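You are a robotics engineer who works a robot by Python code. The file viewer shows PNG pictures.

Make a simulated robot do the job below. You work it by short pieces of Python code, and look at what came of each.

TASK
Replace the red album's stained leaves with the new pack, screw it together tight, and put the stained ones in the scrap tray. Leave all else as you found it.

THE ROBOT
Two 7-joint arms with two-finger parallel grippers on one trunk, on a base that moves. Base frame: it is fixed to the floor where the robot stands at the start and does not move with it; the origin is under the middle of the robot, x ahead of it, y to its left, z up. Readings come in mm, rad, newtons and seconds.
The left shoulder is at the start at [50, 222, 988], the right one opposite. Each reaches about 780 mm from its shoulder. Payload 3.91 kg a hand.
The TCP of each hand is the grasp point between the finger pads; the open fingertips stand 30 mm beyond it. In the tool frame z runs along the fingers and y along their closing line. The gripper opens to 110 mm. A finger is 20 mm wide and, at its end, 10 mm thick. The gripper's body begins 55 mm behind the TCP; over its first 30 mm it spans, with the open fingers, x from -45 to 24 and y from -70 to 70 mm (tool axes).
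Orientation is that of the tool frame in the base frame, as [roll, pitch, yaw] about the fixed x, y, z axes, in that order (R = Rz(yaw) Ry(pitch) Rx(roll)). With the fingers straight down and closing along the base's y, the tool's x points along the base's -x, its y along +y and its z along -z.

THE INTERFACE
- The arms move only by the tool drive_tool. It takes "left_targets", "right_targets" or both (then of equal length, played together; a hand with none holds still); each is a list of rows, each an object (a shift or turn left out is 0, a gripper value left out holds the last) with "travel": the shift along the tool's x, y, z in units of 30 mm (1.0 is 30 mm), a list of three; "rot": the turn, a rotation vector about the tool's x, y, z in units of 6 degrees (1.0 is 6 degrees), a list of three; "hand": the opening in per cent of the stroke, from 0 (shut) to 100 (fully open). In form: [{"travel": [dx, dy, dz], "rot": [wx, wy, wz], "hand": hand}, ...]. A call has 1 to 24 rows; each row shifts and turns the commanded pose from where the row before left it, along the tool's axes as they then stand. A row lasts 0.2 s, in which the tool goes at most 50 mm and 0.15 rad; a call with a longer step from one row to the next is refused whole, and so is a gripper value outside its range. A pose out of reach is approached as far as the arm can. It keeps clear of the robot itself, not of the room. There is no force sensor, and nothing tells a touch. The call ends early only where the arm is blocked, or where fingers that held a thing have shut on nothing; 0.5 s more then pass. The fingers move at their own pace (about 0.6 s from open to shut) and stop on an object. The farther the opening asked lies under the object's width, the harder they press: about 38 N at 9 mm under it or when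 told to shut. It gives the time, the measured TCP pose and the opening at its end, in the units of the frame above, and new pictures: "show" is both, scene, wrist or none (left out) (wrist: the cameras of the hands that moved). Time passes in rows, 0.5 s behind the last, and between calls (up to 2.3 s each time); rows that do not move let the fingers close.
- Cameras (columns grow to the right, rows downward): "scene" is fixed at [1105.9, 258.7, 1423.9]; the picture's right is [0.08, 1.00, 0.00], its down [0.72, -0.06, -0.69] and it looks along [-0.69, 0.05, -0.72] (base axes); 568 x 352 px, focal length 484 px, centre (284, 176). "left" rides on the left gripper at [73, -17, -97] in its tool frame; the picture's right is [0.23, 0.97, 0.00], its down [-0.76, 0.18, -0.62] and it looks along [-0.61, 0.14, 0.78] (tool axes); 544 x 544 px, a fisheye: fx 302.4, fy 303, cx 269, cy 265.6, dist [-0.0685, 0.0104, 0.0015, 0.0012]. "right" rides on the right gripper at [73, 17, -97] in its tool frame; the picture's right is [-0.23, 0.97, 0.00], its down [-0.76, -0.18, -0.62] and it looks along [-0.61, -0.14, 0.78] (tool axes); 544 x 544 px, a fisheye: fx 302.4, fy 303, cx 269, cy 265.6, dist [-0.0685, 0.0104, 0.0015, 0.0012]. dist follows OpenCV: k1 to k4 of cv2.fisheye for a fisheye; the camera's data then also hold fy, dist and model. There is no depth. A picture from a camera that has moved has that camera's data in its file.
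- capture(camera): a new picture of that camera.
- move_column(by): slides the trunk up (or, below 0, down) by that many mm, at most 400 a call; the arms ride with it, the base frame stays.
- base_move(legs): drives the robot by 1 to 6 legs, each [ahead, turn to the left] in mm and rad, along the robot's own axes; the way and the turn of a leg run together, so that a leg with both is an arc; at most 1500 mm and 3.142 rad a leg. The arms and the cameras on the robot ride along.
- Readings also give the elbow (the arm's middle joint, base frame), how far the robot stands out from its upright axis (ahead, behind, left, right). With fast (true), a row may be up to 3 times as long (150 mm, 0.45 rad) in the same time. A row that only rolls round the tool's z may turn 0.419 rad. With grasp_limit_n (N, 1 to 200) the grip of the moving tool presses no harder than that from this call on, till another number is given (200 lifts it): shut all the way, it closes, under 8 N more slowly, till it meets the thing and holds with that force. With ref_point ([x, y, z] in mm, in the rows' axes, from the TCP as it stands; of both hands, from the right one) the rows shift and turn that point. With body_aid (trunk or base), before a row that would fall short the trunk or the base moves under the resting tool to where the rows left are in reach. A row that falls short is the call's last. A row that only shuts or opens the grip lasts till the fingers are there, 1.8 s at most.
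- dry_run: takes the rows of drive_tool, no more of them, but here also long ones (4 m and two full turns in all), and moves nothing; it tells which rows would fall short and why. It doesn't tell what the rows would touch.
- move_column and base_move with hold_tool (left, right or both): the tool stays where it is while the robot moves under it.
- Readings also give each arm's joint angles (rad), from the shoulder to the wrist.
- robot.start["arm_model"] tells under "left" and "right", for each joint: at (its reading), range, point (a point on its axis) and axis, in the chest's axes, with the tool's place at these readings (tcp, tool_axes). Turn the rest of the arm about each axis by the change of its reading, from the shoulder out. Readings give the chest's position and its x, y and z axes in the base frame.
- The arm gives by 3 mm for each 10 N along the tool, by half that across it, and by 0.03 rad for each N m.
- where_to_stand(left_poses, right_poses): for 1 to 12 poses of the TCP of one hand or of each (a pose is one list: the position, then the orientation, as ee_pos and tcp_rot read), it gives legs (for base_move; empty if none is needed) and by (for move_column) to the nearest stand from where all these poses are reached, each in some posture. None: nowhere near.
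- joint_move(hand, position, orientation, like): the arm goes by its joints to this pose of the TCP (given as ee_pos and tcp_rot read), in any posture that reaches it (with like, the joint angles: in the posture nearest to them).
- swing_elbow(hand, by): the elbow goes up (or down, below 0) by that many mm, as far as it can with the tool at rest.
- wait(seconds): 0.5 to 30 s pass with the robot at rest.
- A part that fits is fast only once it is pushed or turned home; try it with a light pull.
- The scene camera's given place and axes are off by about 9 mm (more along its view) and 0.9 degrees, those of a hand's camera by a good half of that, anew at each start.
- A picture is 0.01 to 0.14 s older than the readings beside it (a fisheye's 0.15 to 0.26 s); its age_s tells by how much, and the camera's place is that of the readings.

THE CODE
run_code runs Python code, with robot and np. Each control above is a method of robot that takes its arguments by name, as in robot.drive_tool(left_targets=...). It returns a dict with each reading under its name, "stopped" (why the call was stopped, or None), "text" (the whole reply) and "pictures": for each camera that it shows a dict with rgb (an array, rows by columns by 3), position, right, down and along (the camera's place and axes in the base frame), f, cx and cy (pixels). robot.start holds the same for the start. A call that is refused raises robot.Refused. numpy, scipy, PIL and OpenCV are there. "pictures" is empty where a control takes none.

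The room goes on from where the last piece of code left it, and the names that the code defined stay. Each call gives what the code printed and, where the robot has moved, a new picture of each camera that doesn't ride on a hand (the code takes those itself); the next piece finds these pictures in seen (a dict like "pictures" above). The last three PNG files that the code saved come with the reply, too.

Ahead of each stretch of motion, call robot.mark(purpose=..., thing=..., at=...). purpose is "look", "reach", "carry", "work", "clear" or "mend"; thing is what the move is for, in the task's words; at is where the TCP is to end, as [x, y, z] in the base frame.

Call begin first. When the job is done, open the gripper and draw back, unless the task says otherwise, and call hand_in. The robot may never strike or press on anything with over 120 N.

Request:
begin()

```text
The code runs in /workdir/runs/start0.
clock: 0.0
left_ee_pos: [327.2, 458.5, 901.2]
left_tcp_rot: [-3.141, 0.0, -3.141]
left_grip_width: 110.1
left_joint angles: [0.447, 1.707, -0.197, 1.874, 1.768, -1.773, 0.281]
left_elbow: [51.5, 519.8, 1030.1]
right_ee_pos: [402.9, 26.1, 968.0]
right_tcp_rot: [-3.141, -0.001, 3.142]
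right_grip_width: 110.0
right_joint angles: [1.789, 0.115, -1.272, 1.457, -1.381, 1.911, -1.733]
right_elbow: [338.4, -235.1, 1059.3]
trunk travel left (down, up): [-230.0, 253.0]
robot x, y, heading: [-3.0, 1.8, 0.001]
stands out: [448.0, 293.0, 577.0, 300.0]
chest position: [-1.1, -0.1, 987.4]
chest axes: [[1.0, 0.0, 0.0], [0.0, 1.0, 0.0], [0.0, 0.0, 1.0]]
at 0 s; pictures: scene
```

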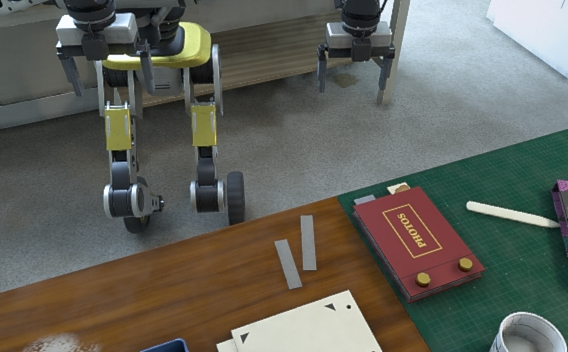

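```python
from PIL import Image
import json
print(robot.start.keys())
print(robot.start['arm_model'])
P={}
for c in ['scene','left','right']:
    r=robot.capture(camera=c)
    p=r['pictures'][c];P[c]=p
    print({k:v for k,v in p.items() if k!='rgb'})
    im=Image.fromarray(p['rgb']); im=im.resize((im.width*2,im.height*2),Image.LANCZOS); im.save(c+'.png')
print(r['text'])
```

```text
dict_keys(['stopped', 'text', 'clock', 'left_ee_pos', 'left_tcp_rot', 'left_grip_width', 'left_joint angles', 'left_elbow', 'right_ee_pos', 'right_tcp_rot', 'right_grip_width', 'right_joint angles', 'right_elbow', 'trunk travel left (down, up)', 'robot x, y, heading', 'stands out', 'chest position', 'chest axes', 'pictures', 'arm_model'])
{'left': {'at': [0.44733, 1.70728, -0.19652, 1.87483, 1.76802, -1.7736, 0.28135], 'range': [[-1.15192, 2.96706], [-0.40143, 2.56563], [-2.56563, 2.56563], [0.03491, 2.51327], [-2.86234, 2.86234], [-2.00713, 2.00713], [-3.00197, 3.00197]], 'point': [[50.0, 157.8, 0.0], [50.0, 222.2, 0.0], [44.7, 310.7, 11.0], [51.8, 517.6, 41.5], [143.2, 511.7, 63.9], [327.6, 458.5, 103.4], [327.6, 458.5, 48.4]], 'axis': [[0.0, -1.0, 0.0], [0.9016, 0.0, 0.4326], [0.0589, -0.9907, -0.1227], [0.2443, 0.1335, -0.9605], [-0.9411, 0.2713, -0.2016], [-0.277, -0.9609, 0.0], [-0.0003, 0.0001, 1.0]], 'slides': [False, False, False, False, False, False, False], 'tcp': [327.6, 458.5, -86.6], 'tool_axes': [[-1.0, -0.0006, -0.0003], [-0.0006, 1.0, -0.0001], [0.0003, -0.0001, -1.0]]}, 'right': {'at': [1.78966, 0.11449, -1.272, 1.45683, -1.38021, 1.91079, -1.73381], 'range': [[-1.15192, 2.96706], [-0.40143, 2.56563], [-2.56563, 2.56563], [0.03491, 2.51327], [-2.86234, 2.86234], [-2.00713, 2.00713], [-3.00197, 3.00197]], 'point': [[50.0, -157.8, 0.0], [50.0, -222.2, 0.0], [136.6, -232.4, 19.3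], [339.5, -237.3, 70.4], [372.7, -156.0, 104.7], [402.6, 26.2, 170.1], [402.7, 26.2, 115.1]], 'axis': [[0.0, -1.0, 0.0], [0.2171, 0.0, -0.9761], [0.9697, -0.1143, 0.2157], [-0.2404, -0.2924, 0.9256], [0.1528, 0.9303, 0.3335], [-0.9868, 0.1622, -0.0004], [0.0004, 0.0, -1.0]], 'slides': [False, False, False, False, False, False, False], 'tcp': [402.7, 26.2, -19.9], 'tool_axes': [[-1.0, 0.0, -0.0004], [0.0, 1.0, 0.0], [0.0004, 0.0, -1.0]]}}
{'position': array([1105.9,  258.7, 1423.9]), 'right': array([0.0761, 0.9971, 0.    ]), 'down': array([ 0.7215, -0.055 , -0.6902]), 'along': array([-0.6882,  0.0525, -0.7236]), 'f': 483.6, 'cx': 284.0, 'cy': 176.0, 'age_s': 0.062}
{'position': array([255.9, 443.3, 998.8]), 'right': array([-2.300e-01,  9.732e-01,  3.000e-04]), 'down': array([0.7607, 0.1796, 0.6238]), 'along': array([ 0.607 ,  0.1437, -0.7816]), 'f': 302.4, 'cx': 269.0, 'cy': 265.6, 'fy': 303.0, 'dist': array([-0.0685,  0.0104,  0.0015,  0.0012]), 'model': 'fisheye', 'age_s': 0.207}
{'position': array([ 330. ,   44.3, 1064.7]), 'right': array([2.273e-01, 9.739e-01, 4.000e-04]), 'down': array([ 0.7607, -0.1779,  0.6243]), 'along': array([ 0.6081, -0.1416, -0.7811]), 'f': 302.4, 'cx': 269.0, 'cy': 265.6, 'fy': 303.0, 'dist': array([-0.0685,  0.0104,  0.0015,  0.0012]), 'model': 'fisheye', 'age_s': 0.205}
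taken
at 0 s; pictures: scene.png, left.png, right.png
```

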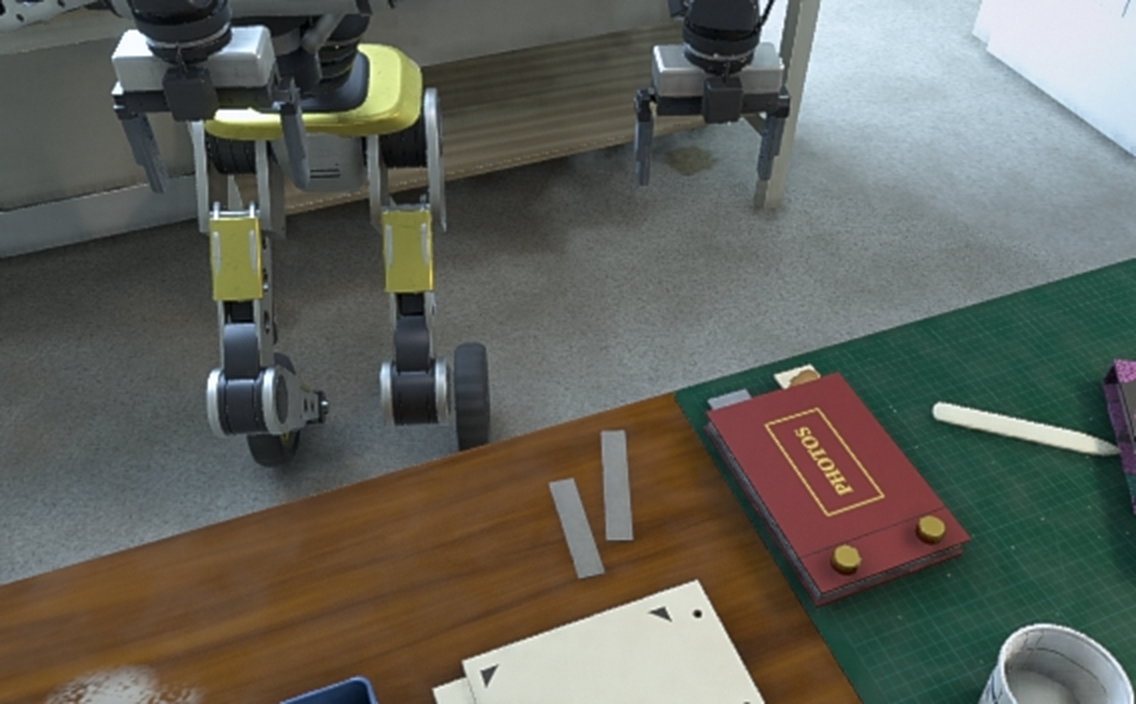

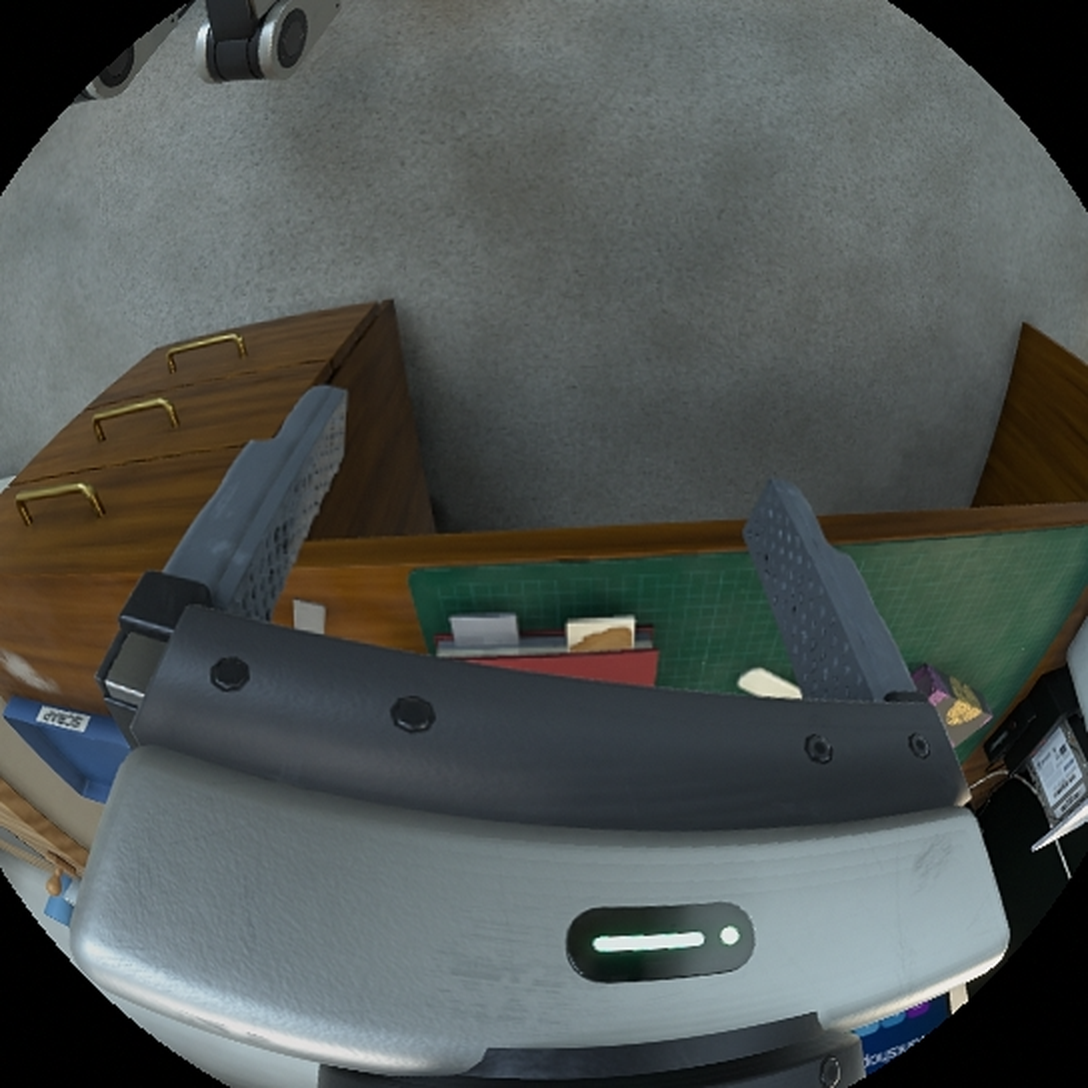

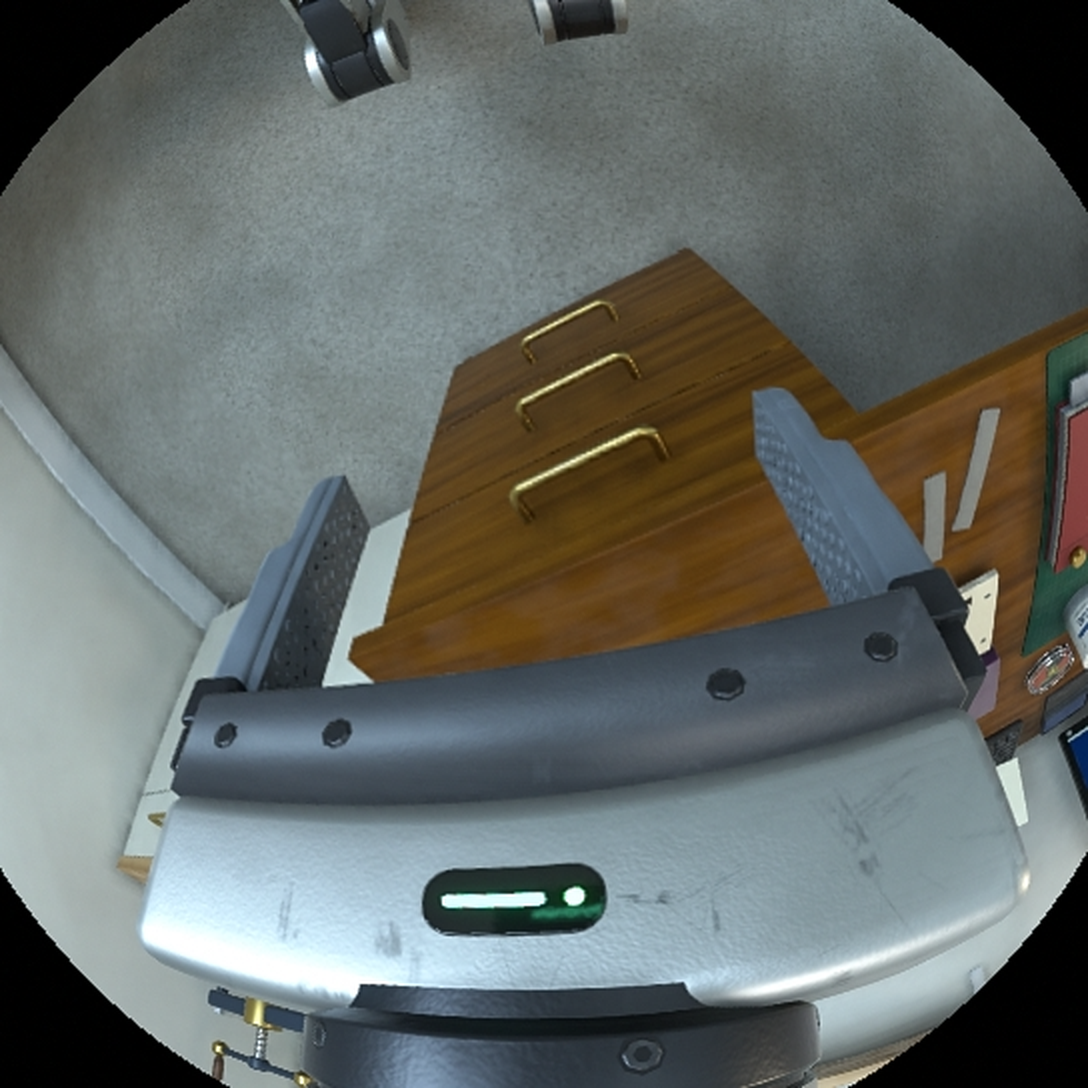

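```python
import cv2
from scipy.spatial.transform import Rotation as Rot
def ray(p,u,v):
    if p.get('model')=='fisheye':
        K=np.array([[p['f'],0,p['cx']],[0,p['fy'],p['cy']],[0,0,1.]])
        x=(u-p['cx'])/p['f']; y=(v-p['cy'])/p['fy']; td=np.hypot(x,y); k=p['dist']; t=td
        for i in range(20):
            t=t-(t*(1+k[0]*t**2+k[1]*t**4+k[2]*t**6+k[3]*t**8)-td)/(1+3*k[0]*t**2+5*k[1]*t**4+7*k[2]*t**6+9*k[3]*t**8)
        s=np.sin(t)/max(td,1e-9); d=np.array([x*s,y*s,np.cos(t)])
    else:
        d=np.array([(u-p['cx'])/p['f'],(v-p['cy'])/p['f'],1.])
    w=d[0]*np.array(p['right'])+d[1]*np.array(p['down'])+d[2]*np.array(p['along'])
    return np.array(p['position'],float),w/np.linalg.norm(w)
def onz(p,u,v,z):
    o,d=ray(p,u,v); return o+d*(z-o[2])/d[2]
def proj(p,X):
    X=np.atleast_2d(np.array(X,float))-np.array(p['position'])
    c=np.stack([X@np.array(p['right']),X@np.array(p['down']),X@np.array(p['along'])],-1)
    if p.get('model')=='fisheye':
        r=np.hypot(c[:,0],c[:,1]); t=np.arctan2(r,c[:,2]); k=p['dist']
        td=t*(1+k[0]*t**2+k[1]*t**4+k[2]*t**6+k[3]*t**8)
        return np.stack([p['cx']+p['f']*td*c[:,0]/np.maximum(r,1e-9),p['cy']+p['fy']*td*c[:,1]/np.maximum(r,1e-9)],-1)
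    return np.stack([p['cx']+p['f']*c[:,0]/c[:,2],p['cy']+p['f']*c[:,1]/c[:,2]],-1)
def tri(obs):
    A=np.zeros((3,3));b=np.zeros(3);L=[]
    for p,u,v in obs:
        o,d=ray(p,u,v);M=np.eye(3)-np.outer(d,d);A+=M;b+=M@o;L.append((o,M))
    X=np.linalg.solve(A,b); return X,[round(float(np.linalg.norm(M@(X-o))),1) for o,M in L]
def crop(p,x0,y0,x1,y1,s,name,grid=True,gamma=1.0):
    a=p['rgb'][y0:y1,x0:x1]
    if gamma!=1: a=(255*(a/255.)**gamma).astype(np.uint8)
    im=cv2.resize(a,None,fx=s,fy=s,interpolation=cv2.INTER_CUBIC).copy()
    if grid:
        st=10 if (x1-x0)<200 else 20 if (x1-x0)<330 else 50
        for x in range((x0//st+1)*st,x1,st):
            X=int((x-x0+.5)*s); cv2.line(im,(X,0),(X,8),(255,255,0),1); cv2.putText(im,str(x),(X-12,20),0,0.38,(255,255,0),1)
        for y in range((y0//st+1)*st,y1,st):
            Y=int((y-y0+.5)*s); cv2.line(im,(0,Y),(8,Y),(255,255,0),1); cv2.putText(im,str(y),(10,Y+4),0,0.38,(255,255,0),1)
    Image.fromarray(im).save(name)
crop(P['scene'],330,170,500,320,7,'a.png')
crop(P['left'],190,260,370,360,6,'b.png',gamma=.7)
crop(P['right'],424,150,544,400,5,'c.png',gamma=.8)
```

```text
at 0 s; pictures: a.png, b.png, c.png
```

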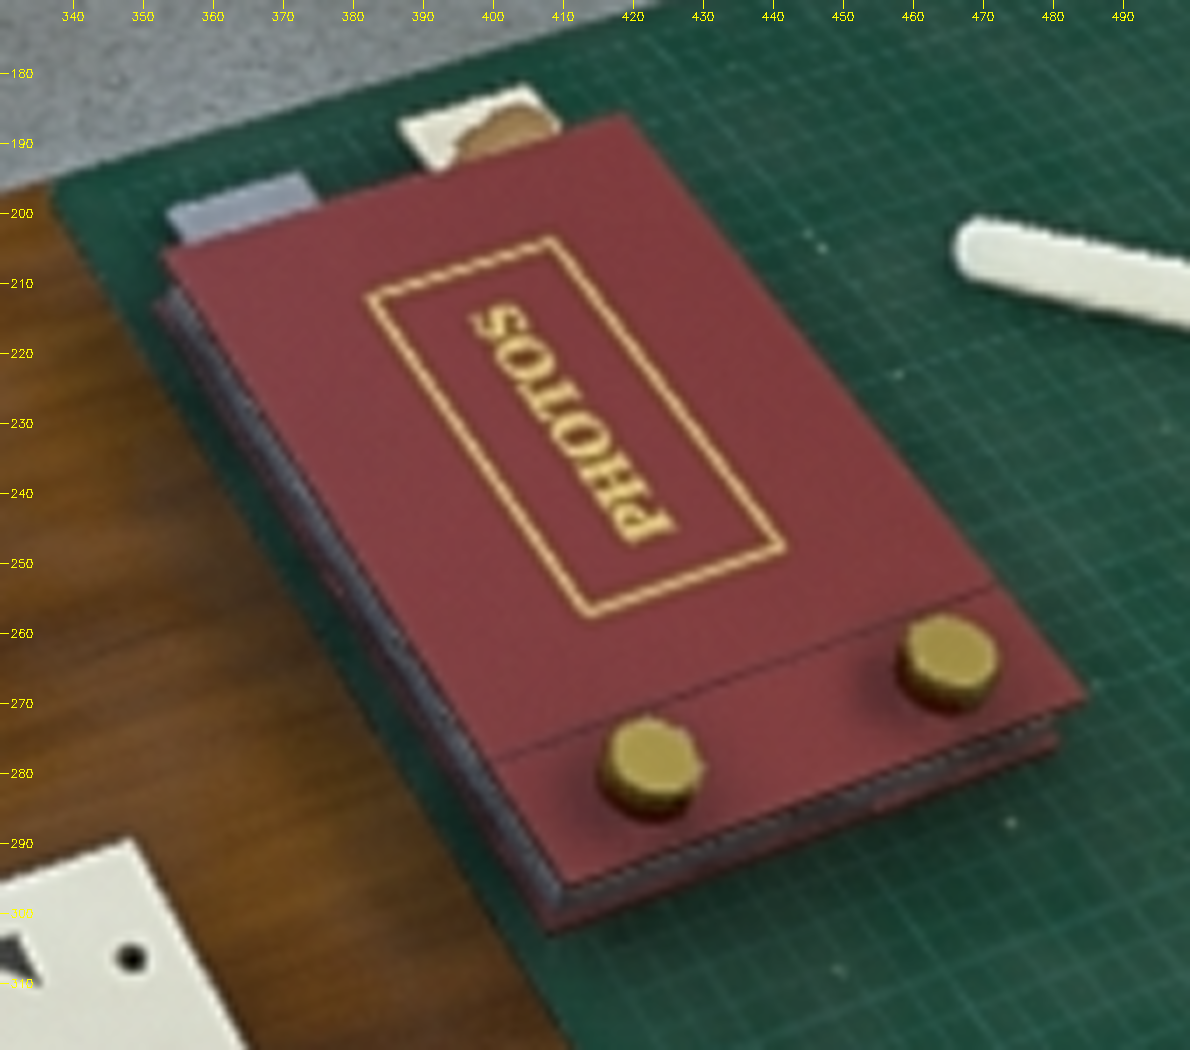

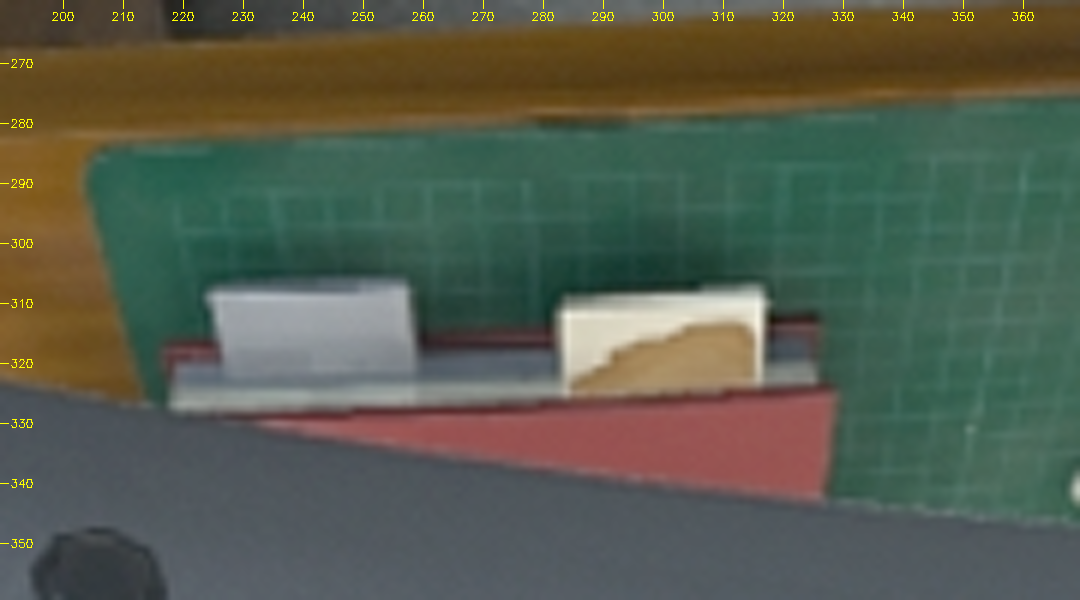

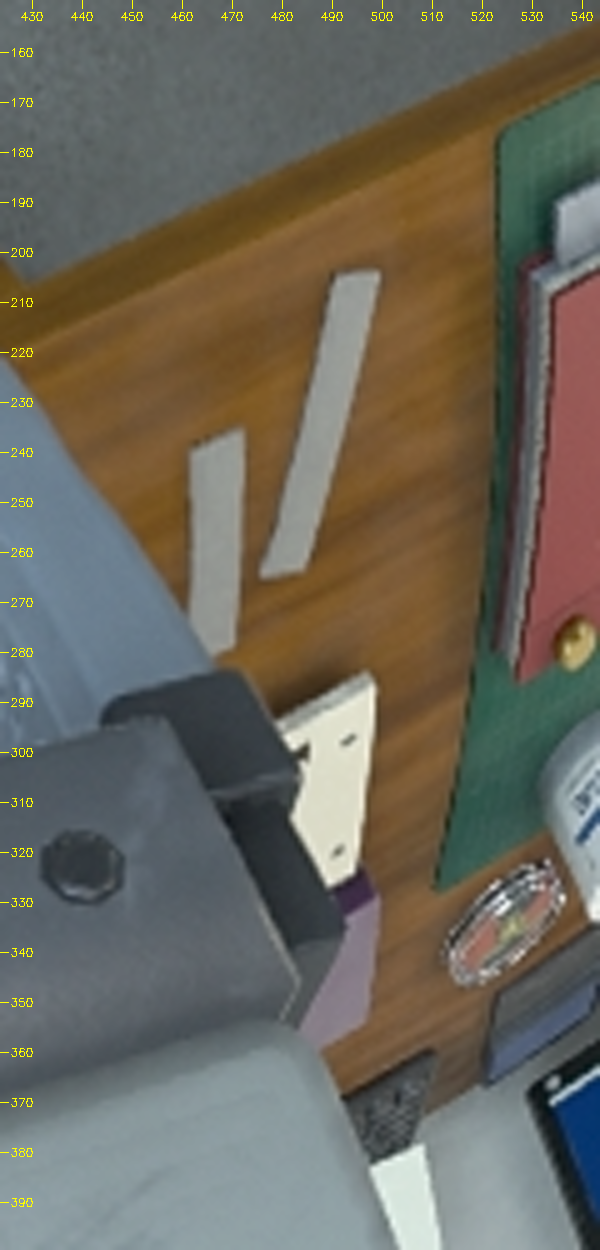

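```python
S,L,R=P['scene'],P['left'],P['right']
print('mat corner',tri([(S,336.5,196),(L,204,284),(R,523,176.5)]))
print('cover corner L',tri([(S,418.7,185.7),(L,328.5,324.5)]))
print('stain tab c1',tri([(S,386.5,186.7),(L,283,310.5)]))
print('stain tab c2',tri([(S,405,181.7),(L,317,309)]))
print('grey tab c1',tri([(S,353.2,199.5),(L,224.3,308),(R,535,191)]))
print('grey tab c2',tri([(S,372.5,194.2),(L,257.5,307.5)]))
print('cover corner R',tri([(S,352.7,205.8),(R,534,208)]))
print('cover corner far R',tri([(S,410.3,296),(R,527.7,286)]))
print('screw R',tri([(S,423,278.5),(R,539,278.5)]))
print('new pack corner',tri([(S,348.5,289.5),(R,498.5,287)]))
print('new pack hole',tri([(S,348.3,306.4),(R,493.2,297.7)]))
crop(P['scene'],130,200,400,352,4,'a.png')
crop(P['left'],0,300,100,480,6,'b.png',gamma=.7)
crop(P['left'],400,290,544,544,4,'c.png',gamma=.7)
```

```text
mat corner (array([506.15263875, 414.44551279, 732.00138429]), [9.8, 8.1, 2.6])
cover corner L (array([511.90831214, 568.20706156, 758.53291587]), [11.5, 11.5])
stain tab c1 (array([506.50905481, 509.16845541, 752.16133301]), [11.0, 11.0])
stain tab c2 (array([494.90495885, 547.62970586, 752.14072317]), [11.4, 11.4])
grey tab c1 (array([527.52923334, 442.48396051, 744.54390814]), [10.7, 9.5, 2.0])
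grey tab c2 (array([517.35172368, 480.88544749, 744.00987384]), [10.5, 10.5])
cover corner R (array([550.95232623, 428.65971815, 757.57070149]), [4.9, 4.9])
cover corner far R (array([738.74962742, 486.17599252, 760.65556466]), [6.2, 6.2])
screw R (array([715.99280887, 509.34322887, 769.425796  ]), [4.7, 4.7])
new pack corner (array([719.17880725, 392.67734461, 755.38422793]), [4.1, 4.1])
new pack hole (array([747.4153286 , 388.13861697, 754.91403129]), [4.7, 4.7])
at 0 s; pictures: a.png, b.png, c.png
```

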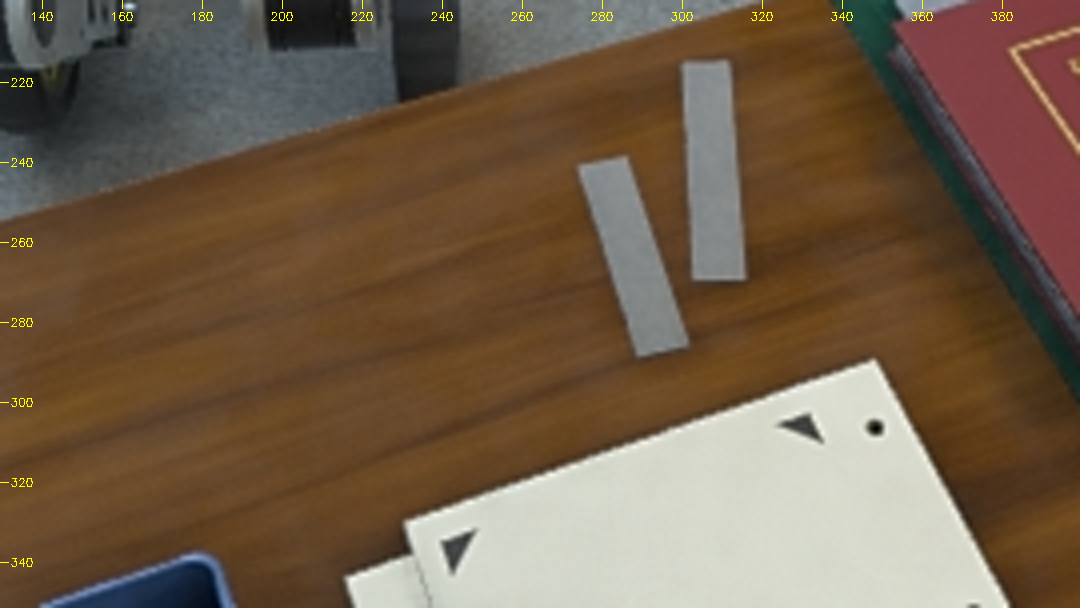

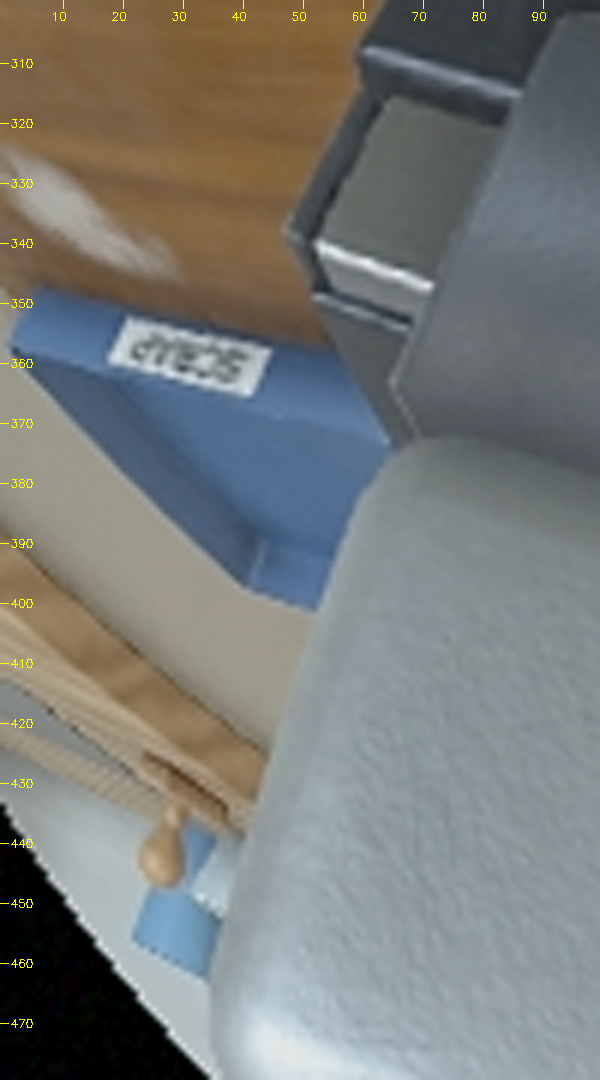

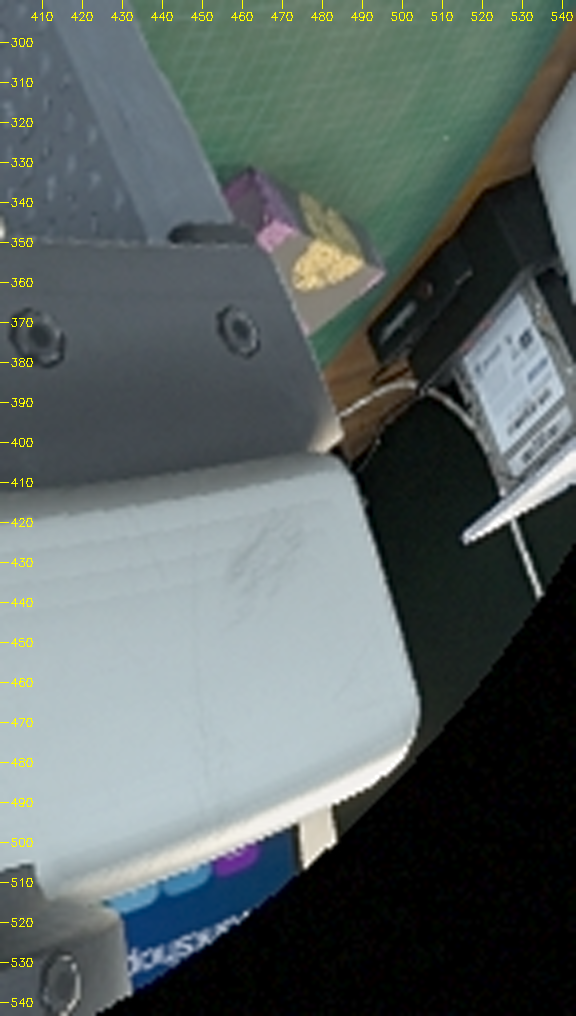

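```python
def ortho(p,z,x0,x1,y0,y1,s,name=None,T=None,step=50,gamma=1.):
    # picture: up=+x, left=+y ; T: (origin xy, yaw) of a local frame
    H=int((x1-x0)*s);W=int((y1-y0)*s)
    xs=x1-(np.arange(H)+.5)/s; ys=y1-(np.arange(W)+.5)/s
    X,Y=np.meshgrid(xs,ys,indexing='ij')
    if T is not None:
        c,sn=np.cos(T[2]),np.sin(T[2]); X,Y=T[0]+c*X-sn*Y,T[1]+sn*X+c*Y
    uv=proj(p,np.stack([X.ravel(),Y.ravel(),np.full(X.size,z)],-1)).reshape(H,W,2).astype(np.float32)
    im=cv2.remap(p['rgb'],uv[...,0],uv[...,1],cv2.INTER_CUBIC)
    if gamma!=1: im=(255*(im/255.)**gamma).astype(np.uint8)
    im=im.copy()
    if step:
        for x in range(int(np.ceil(x0/step))*step,int(x1),step):
            Yp=int((x1-x)*s); cv2.line(im,(0,Yp),(8,Yp),(255,255,0),1); cv2.putText(im,str(x),(10,Yp+4),0,0.38,(255,255,0),1)
            for y in range(int(np.ceil(y0/step))*step,int(y1),step):
                cv2.circle(im,(int((y1-y)*s),Yp),1,(0,255,255),-1)
        for y in range(int(np.ceil(y0/step))*step,int(y1),step):
            Xp=int((y1-y)*s); cv2.line(im,(Xp,0),(Xp,8),(255,255,0),1); cv2.putText(im,str(y),(Xp-12,20),0,0.38,(255,255,0),1)
    if name: Image.fromarray(im).save(name)
    return im
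ortho(S,732,350,1200,-250,900,.9,'a.png');ortho(L,732,350,1200,-250,900,.9,'b.png',gamma=.7);ortho(R,732,350,1200,-250,900,.9,'c.png',gamma=.7)
for uv in [(0,293),(336.5,196),(567,129)]: print(onz(S,*uv,732))
```

```text
[ 672.12677905 -165.77473507  732.        ]
[507.8710177  404.47833203 732.        ]
[353.64731346 934.60368847 732.        ]
at 0 s; pictures: a.png, b.png, c.png
```

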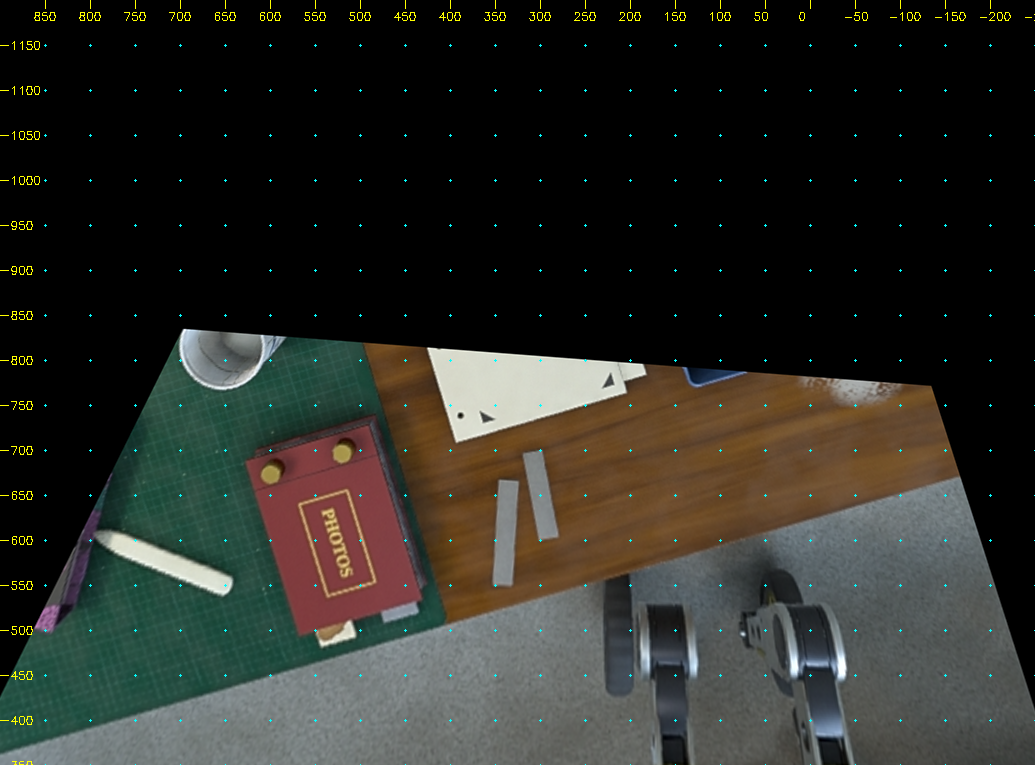

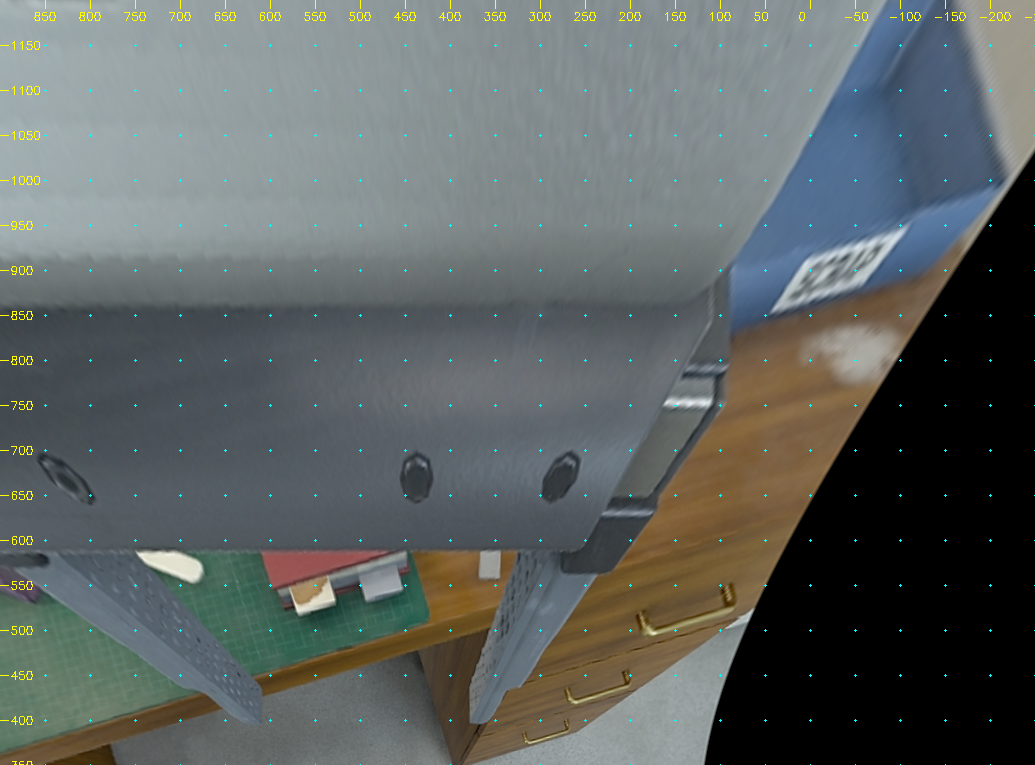

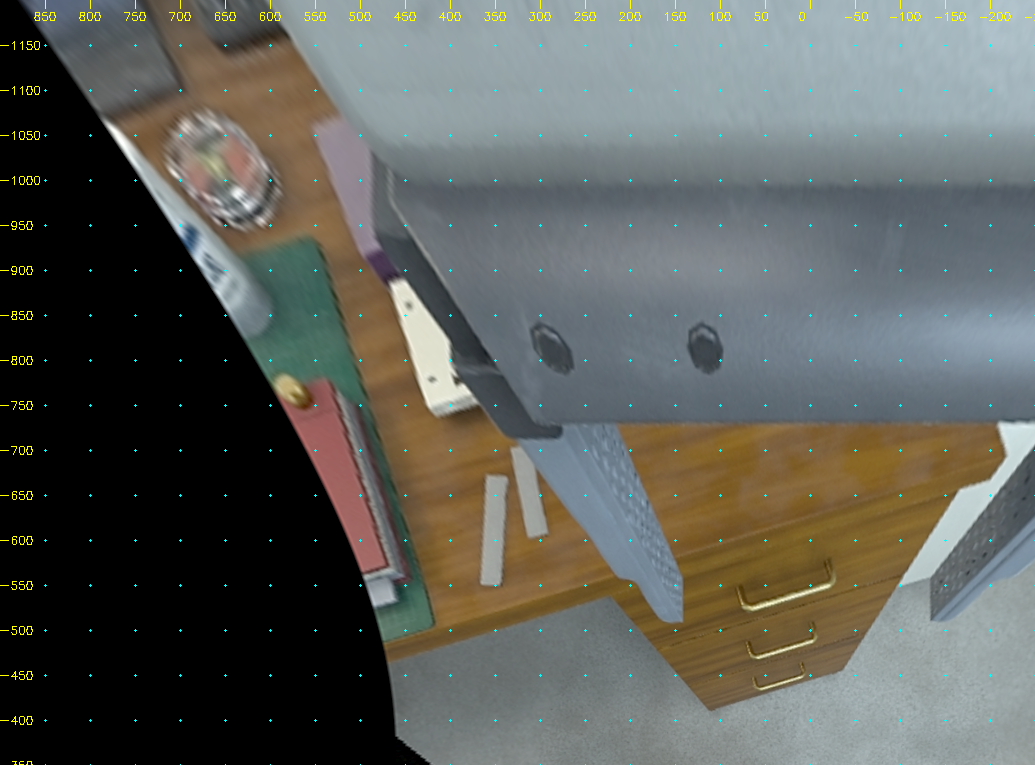

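```python
print('knee R',tri([(S,122,202),(R,177,31)]))
print('knee L',tri([(S,207,196),(L,124,22)]))
TH=np.radians(16.1); T0=np.array([507,418.]); T=(T0[0],T0[1],TH)
U=np.array([np.cos(TH),np.sin(TH),0]);W=np.array([-np.sin(TH),np.cos(TH),0]);Z=np.array([0,0,1.])
def B(u,w,z): return np.array([T0[0],T0[1],0])+u*U+w*W+z*Z
def toT(X):
    d=np.array(X,float)-np.array([T0[0],T0[1],0]); return np.round(np.stack([d@U,d@W,d@Z],-1),1)
Rd=np.diag([-1.,1,-1])
def Rz(a): return Rot.from_euler('z',a).as_matrix()
def Ry(a): return Rot.from_euler('y',a).as_matrix()
def Rx(a): return Rot.from_euler('x',a).as_matrix()
def ori(yaw=0,tilt=0,roll=0):
    # yaw (deg) from desk normal; tilt(deg): fingers lean forward from straight down; roll about tool z
    return Rz(TH+np.radians(yaw))@Ry(-np.radians(tilt))@Rd@Rz(np.radians(roll))
def eul(M): return Rot.from_matrix(M).as_euler('xyz')
AM=robot.start['arm_model']
def fk(h,q,allp=False):
    m=AM[h];Rm=np.eye(3);t=np.zeros(3);pts=[];ax=[]
    for i in range(7):
        p=np.array(m['point'][i]);a=np.array(m['axis'][i]);a=a/np.linalg.norm(a)
        pts.append(Rm@p+t);ax.append(Rm@a)
        Ri=Rot.from_rotvec(a*(q[i]-m['at'][i])).as_matrix()
        t=Rm@(p-Ri@p)+t;Rm=Rm@Ri
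    X=Rm@np.array(m['tcp'])+t; O=Rm@np.array(m['tool_axes']).T
    return (X,O,np.array(pts),np.array(ax)) if allp else (X,O)
print(ori(0,90))
print(robot.where_to_stand(left_poses=[list(B(226,30,790))+list(eul(ori())),list(B(226,112,790))+list(eul(ori()))],right_poses=[list(B(230,-295,780))+list(eul(ori(90))),list(B(30,110,780))+list(eul(ori())),list(B(300,-380,800))+list(eul(ori(-90)))])['text'])
```

```text
knee R (array([ 174.80608552, -131.00701143,  374.43703821]), [2.6, 2.6])
knee L (array([173.3344085 , 109.27880367, 375.77719527]), [2.1, 2.1])
[[-2.13335828e-16 -2.77314653e-01  9.60779154e-01]
 [-6.15762226e-17  9.60779154e-01  2.77314653e-01]
 [-1.00000000e+00  0.00000000e+00 -2.22044605e-16]]
legs: [[0.0, 0.983], [540.8, 0.0], [0.0, -0.721]]
by: 100.0
at 0 s; pictures: scene
```

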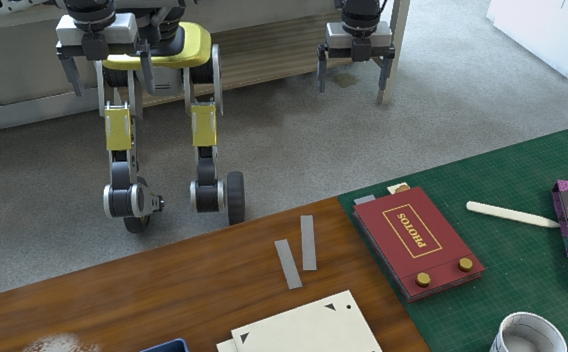

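```python
from scipy.optimize import least_squares
def ik(h,X,O,base,zc=987.4,q0=None,n=6,margin=0.05):
    # base: (x,y,heading)
    Rb=Rz(base[2]);Xc=Rb.T@(np.array(X)-np.array([base[0],base[1],zc]));Oc=Rb.T@O
    rg=np.array(AM[h]['range']);lo=rg[:,0]+margin;hi=rg[:,1]-margin;mid=rg.mean(1);hw=(rg[:,1]-rg[:,0])/2
    def f(q):
        x,o=fk(h,q);return np.r_[x-Xc,300*Rot.from_matrix(o@Oc.T).as_rotvec(),1.0*((q-mid)/hw)**4]
    best=None;rs=np.random.RandomState(0)
    for i in range(n):
        s=np.clip(q0 if (q0 is not None and i==0) else (AM[h]['at'] if i<=1 else lo+(hi-lo)*rs.rand(7)),lo+1e-3,hi-1e-3)
        r=least_squares(f,s,bounds=(lo,hi),max_nfev=40)
        if best is None or r.cost<best.cost: best=r
        if np.linalg.norm(best.fun[:6])<1: break
    return best.x,np.linalg.norm(best.fun[:6])
tests=[('left',B(226,30,770),ori()),('left',B(226,112,770),ori()),('left',B(20,75,757),ori(0,90,90)),('left',B(20,75,757),ori(-45,90,90)),('left',B(30,110,775),ori()),
('right',B(230,-295,775),ori(90)),('right',B(30,110,775),ori()),('right',B(30,110,850),ori()),('right',B(10,110,752),ori(0,90,90)),('right',B(100,30,785),ori(45,30)),('right',B(300,-380,800),ori(-90)),('right',B(300,-570,800),ori(90))]
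import time
for st in [(-320,-100),(-320,-30),(-290,-30)]:
  for zc in [987,1060]:
    b=B(*st,0);t=time.time()
    print(st,zc,[round(ik(h,X,O,(b[0],b[1],TH),zc,n=3)[1]) for h,X,O in tests],round(time.time()-t))
```

```text
(-320, -100) 987 [52, 0, 0, 0, 0, 0, 20, 20, 124, 0, 0, 29] 1
(-320, -100) 1060 [0, 0, 0, 0, 0, 0, 21, 20, 149, 0, 0, 33] 1
(-320, -30) 987 [42, 58, 0, 0, 0, 0, 0, 0, 85, 0, 0, 55] 1
(-320, -30) 1060 [0, 0, 0, 0, 0, 0, 0, 0, 107, 0, 1, 59] 1
(-290, -30) 987 [0, 0, 0, 0, 0, 0, 0, 0, 102, 0, 0, 33] 1
(-290, -30) 1060 [0, 0, 0, 0, 0, 0, 0, 0, 119, 0, 0, 37] 1
at 0 s; pictures: none, as the robot has not moved
```

```python
ALL=[dict(cam=c,p=P[c],st=robot.start) for c in P]
def cap(c,name=None,s=2,gamma=.8):
    global ST
    r=robot.capture(camera=c);p=r['pictures'][c];ALL.append(dict(cam=c,p=p,st={k:v for k,v in r.items() if k!='pictures'}))
    p['id']=len(ALL)-1
    if name:
        a=(255*(p['rgb']/255.)**gamma).astype(np.uint8)
        Image.fromarray(cv2.resize(a,None,fx=s,fy=s,interpolation=cv2.INTER_CUBIC)).save(name)
    return p
b=B(-300,-30,0)
robot.mark(purpose='reach',thing="red album's screws",at=list(B(27,428,901)))
a=np.arctan2(b[1],b[0])
r=robot.base_move(legs=[[0,a],[float(np.hypot(b[0],b[1])),0],[0,TH-a]]);ST=r
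print(r['text'])
L1=cap('left','a.png');R1=cap('right','b.png')
print(ALL[-1]['st'])
```

```text
clock: 6.6
left_ee_pos: [418.0, 837.9, 900.4]
left_tcp_rot: [3.14, 0.0, -2.868]
left_grip_width: 110.1
left_joint angles: [0.452, 1.71, -0.204, 1.876, 1.77, -1.77, 0.279]
left_elbow: [137.1, 822.0, 1031.7]
right_ee_pos: [608.6, 441.8, 967.9]
right_tcp_rot: [3.14, -0.001, -2.867]
right_grip_width: 110.0
right_joint angles: [1.789, 0.115, -1.272, 1.459, -1.381, 1.911, -1.733]
right_elbow: [619.5, 171.4, 1057.0]
trunk travel left (down, up): [-230.0, 253.0]
robot x, y, heading: [229.3, 308.9, 0.277]
stands out: [447.0, 293.0, 577.0, 301.0]
chest position: [229.0, 307.0, 987.3]
chest axes: [[0.9623, 0.2721, 0.0002], [-0.2721, 0.9623, -0.0001], [-0.0002, 0.0, 1.0]]
{'stopped': None, 'text': 'taken', 'taken': ''}
at 7 s; pictures: scene, a.png, b.png
```

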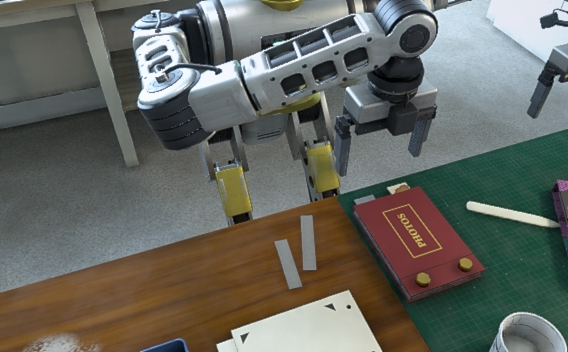

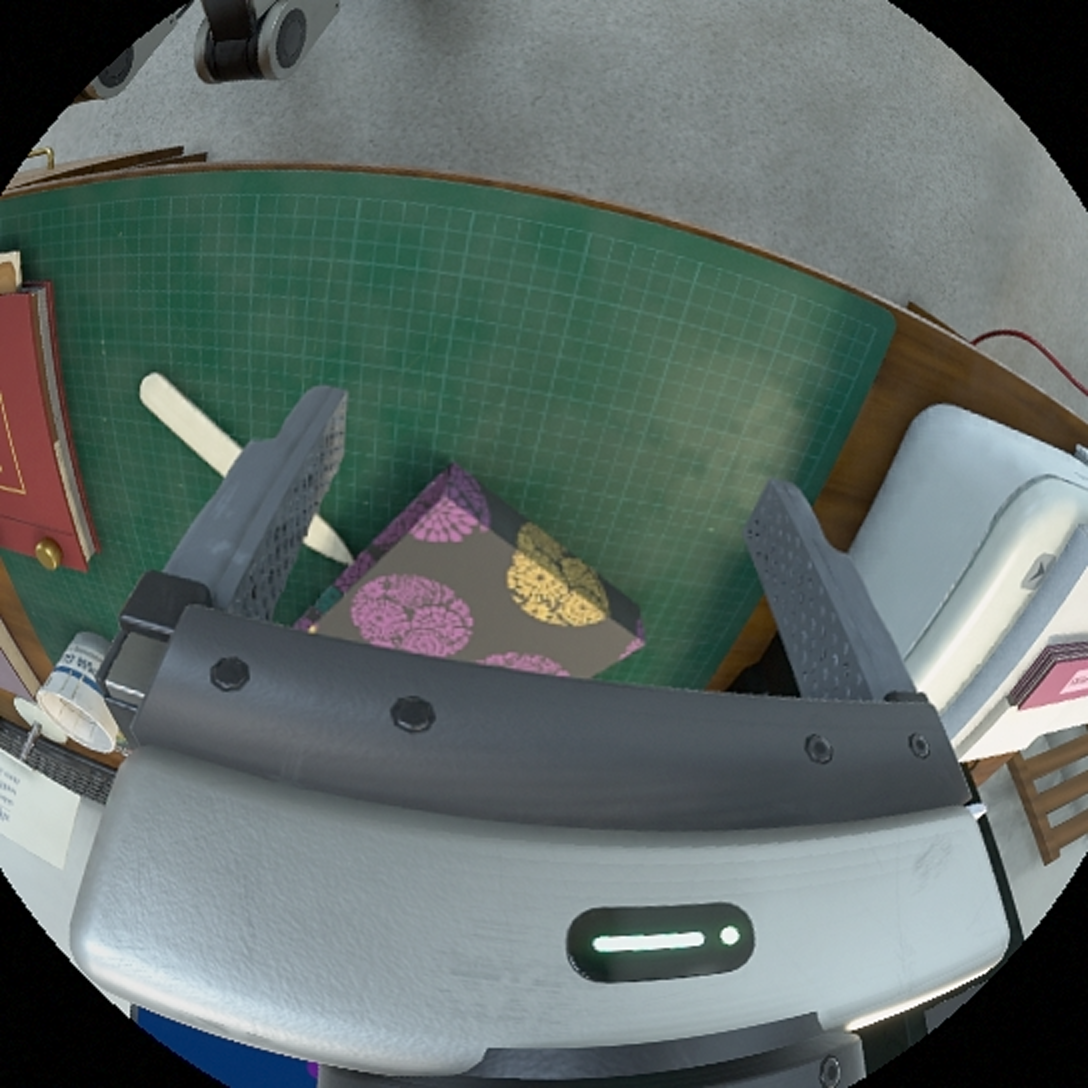

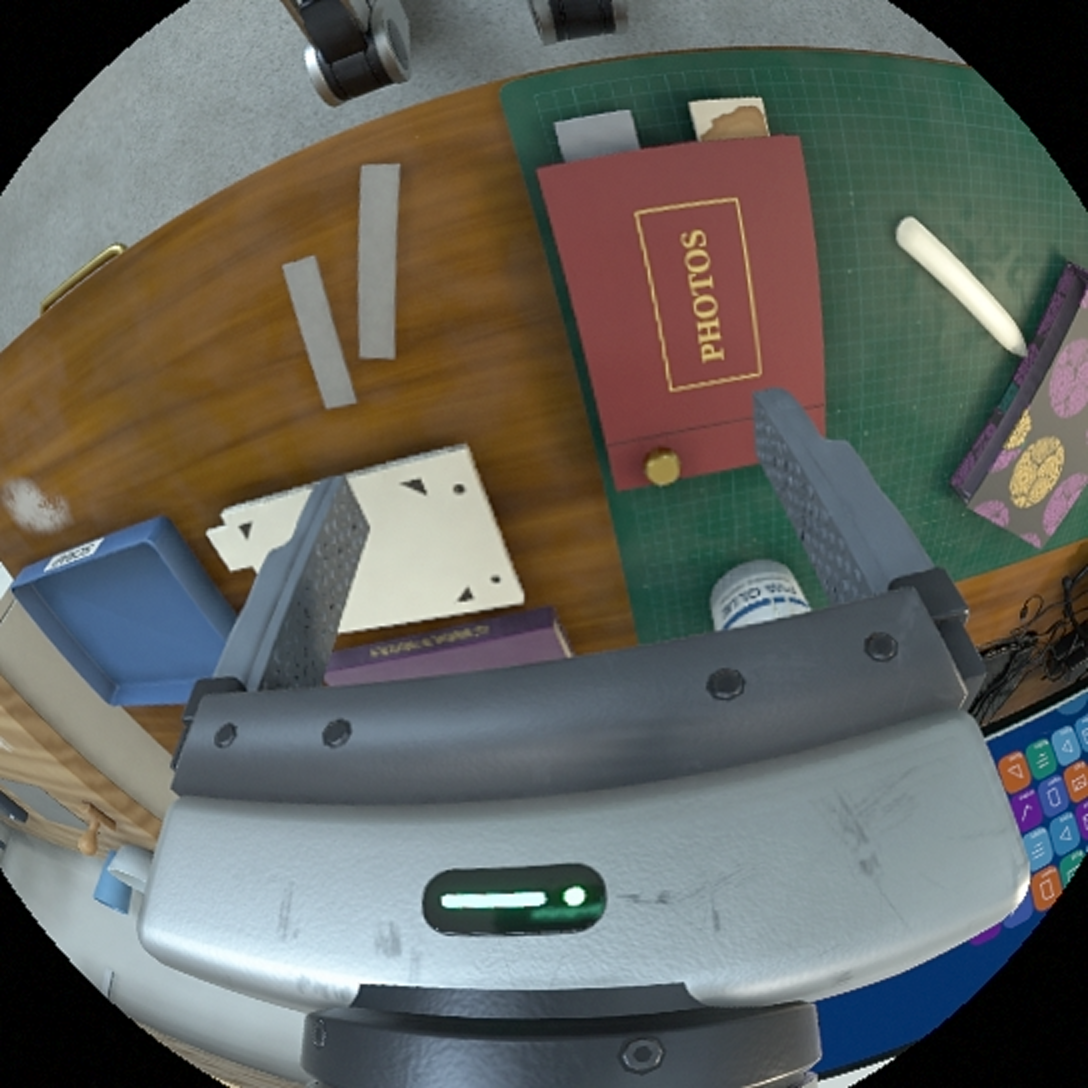

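```python
ALL[-1]['st']=ST;ALL[-2]['st']=ST
def cap(c,name=None,s=2,gamma=.8):
    r=robot.capture(camera=c);p=r['pictures'][c];ALL.append(dict(cam=c,p=p,st={k:v for k,v in ST.items() if k!='pictures'}))
    p['id']=len(ALL)-1;p['cam']=c
    if name:
        a=(255*(p['rgb']/255.)**gamma).astype(np.uint8)
        Image.fromarray(cv2.resize(a,None,fx=s,fy=s,interpolation=cv2.INTER_CUBIC)).save(name)
    return p
for i,e in enumerate(ALL): e['p']['cam']=e['cam'];e['p']['id']=i
crop(L1,0,110,90,300,6,'a.png',gamma=.6)
crop(R1,0,200,300,370,4,'b.png',gamma=.9)
crop(R1,240,20,440,260,5,'c.png',gamma=.7)
```

```text
at 7 s; pictures: a.png, b.png, c.png
```

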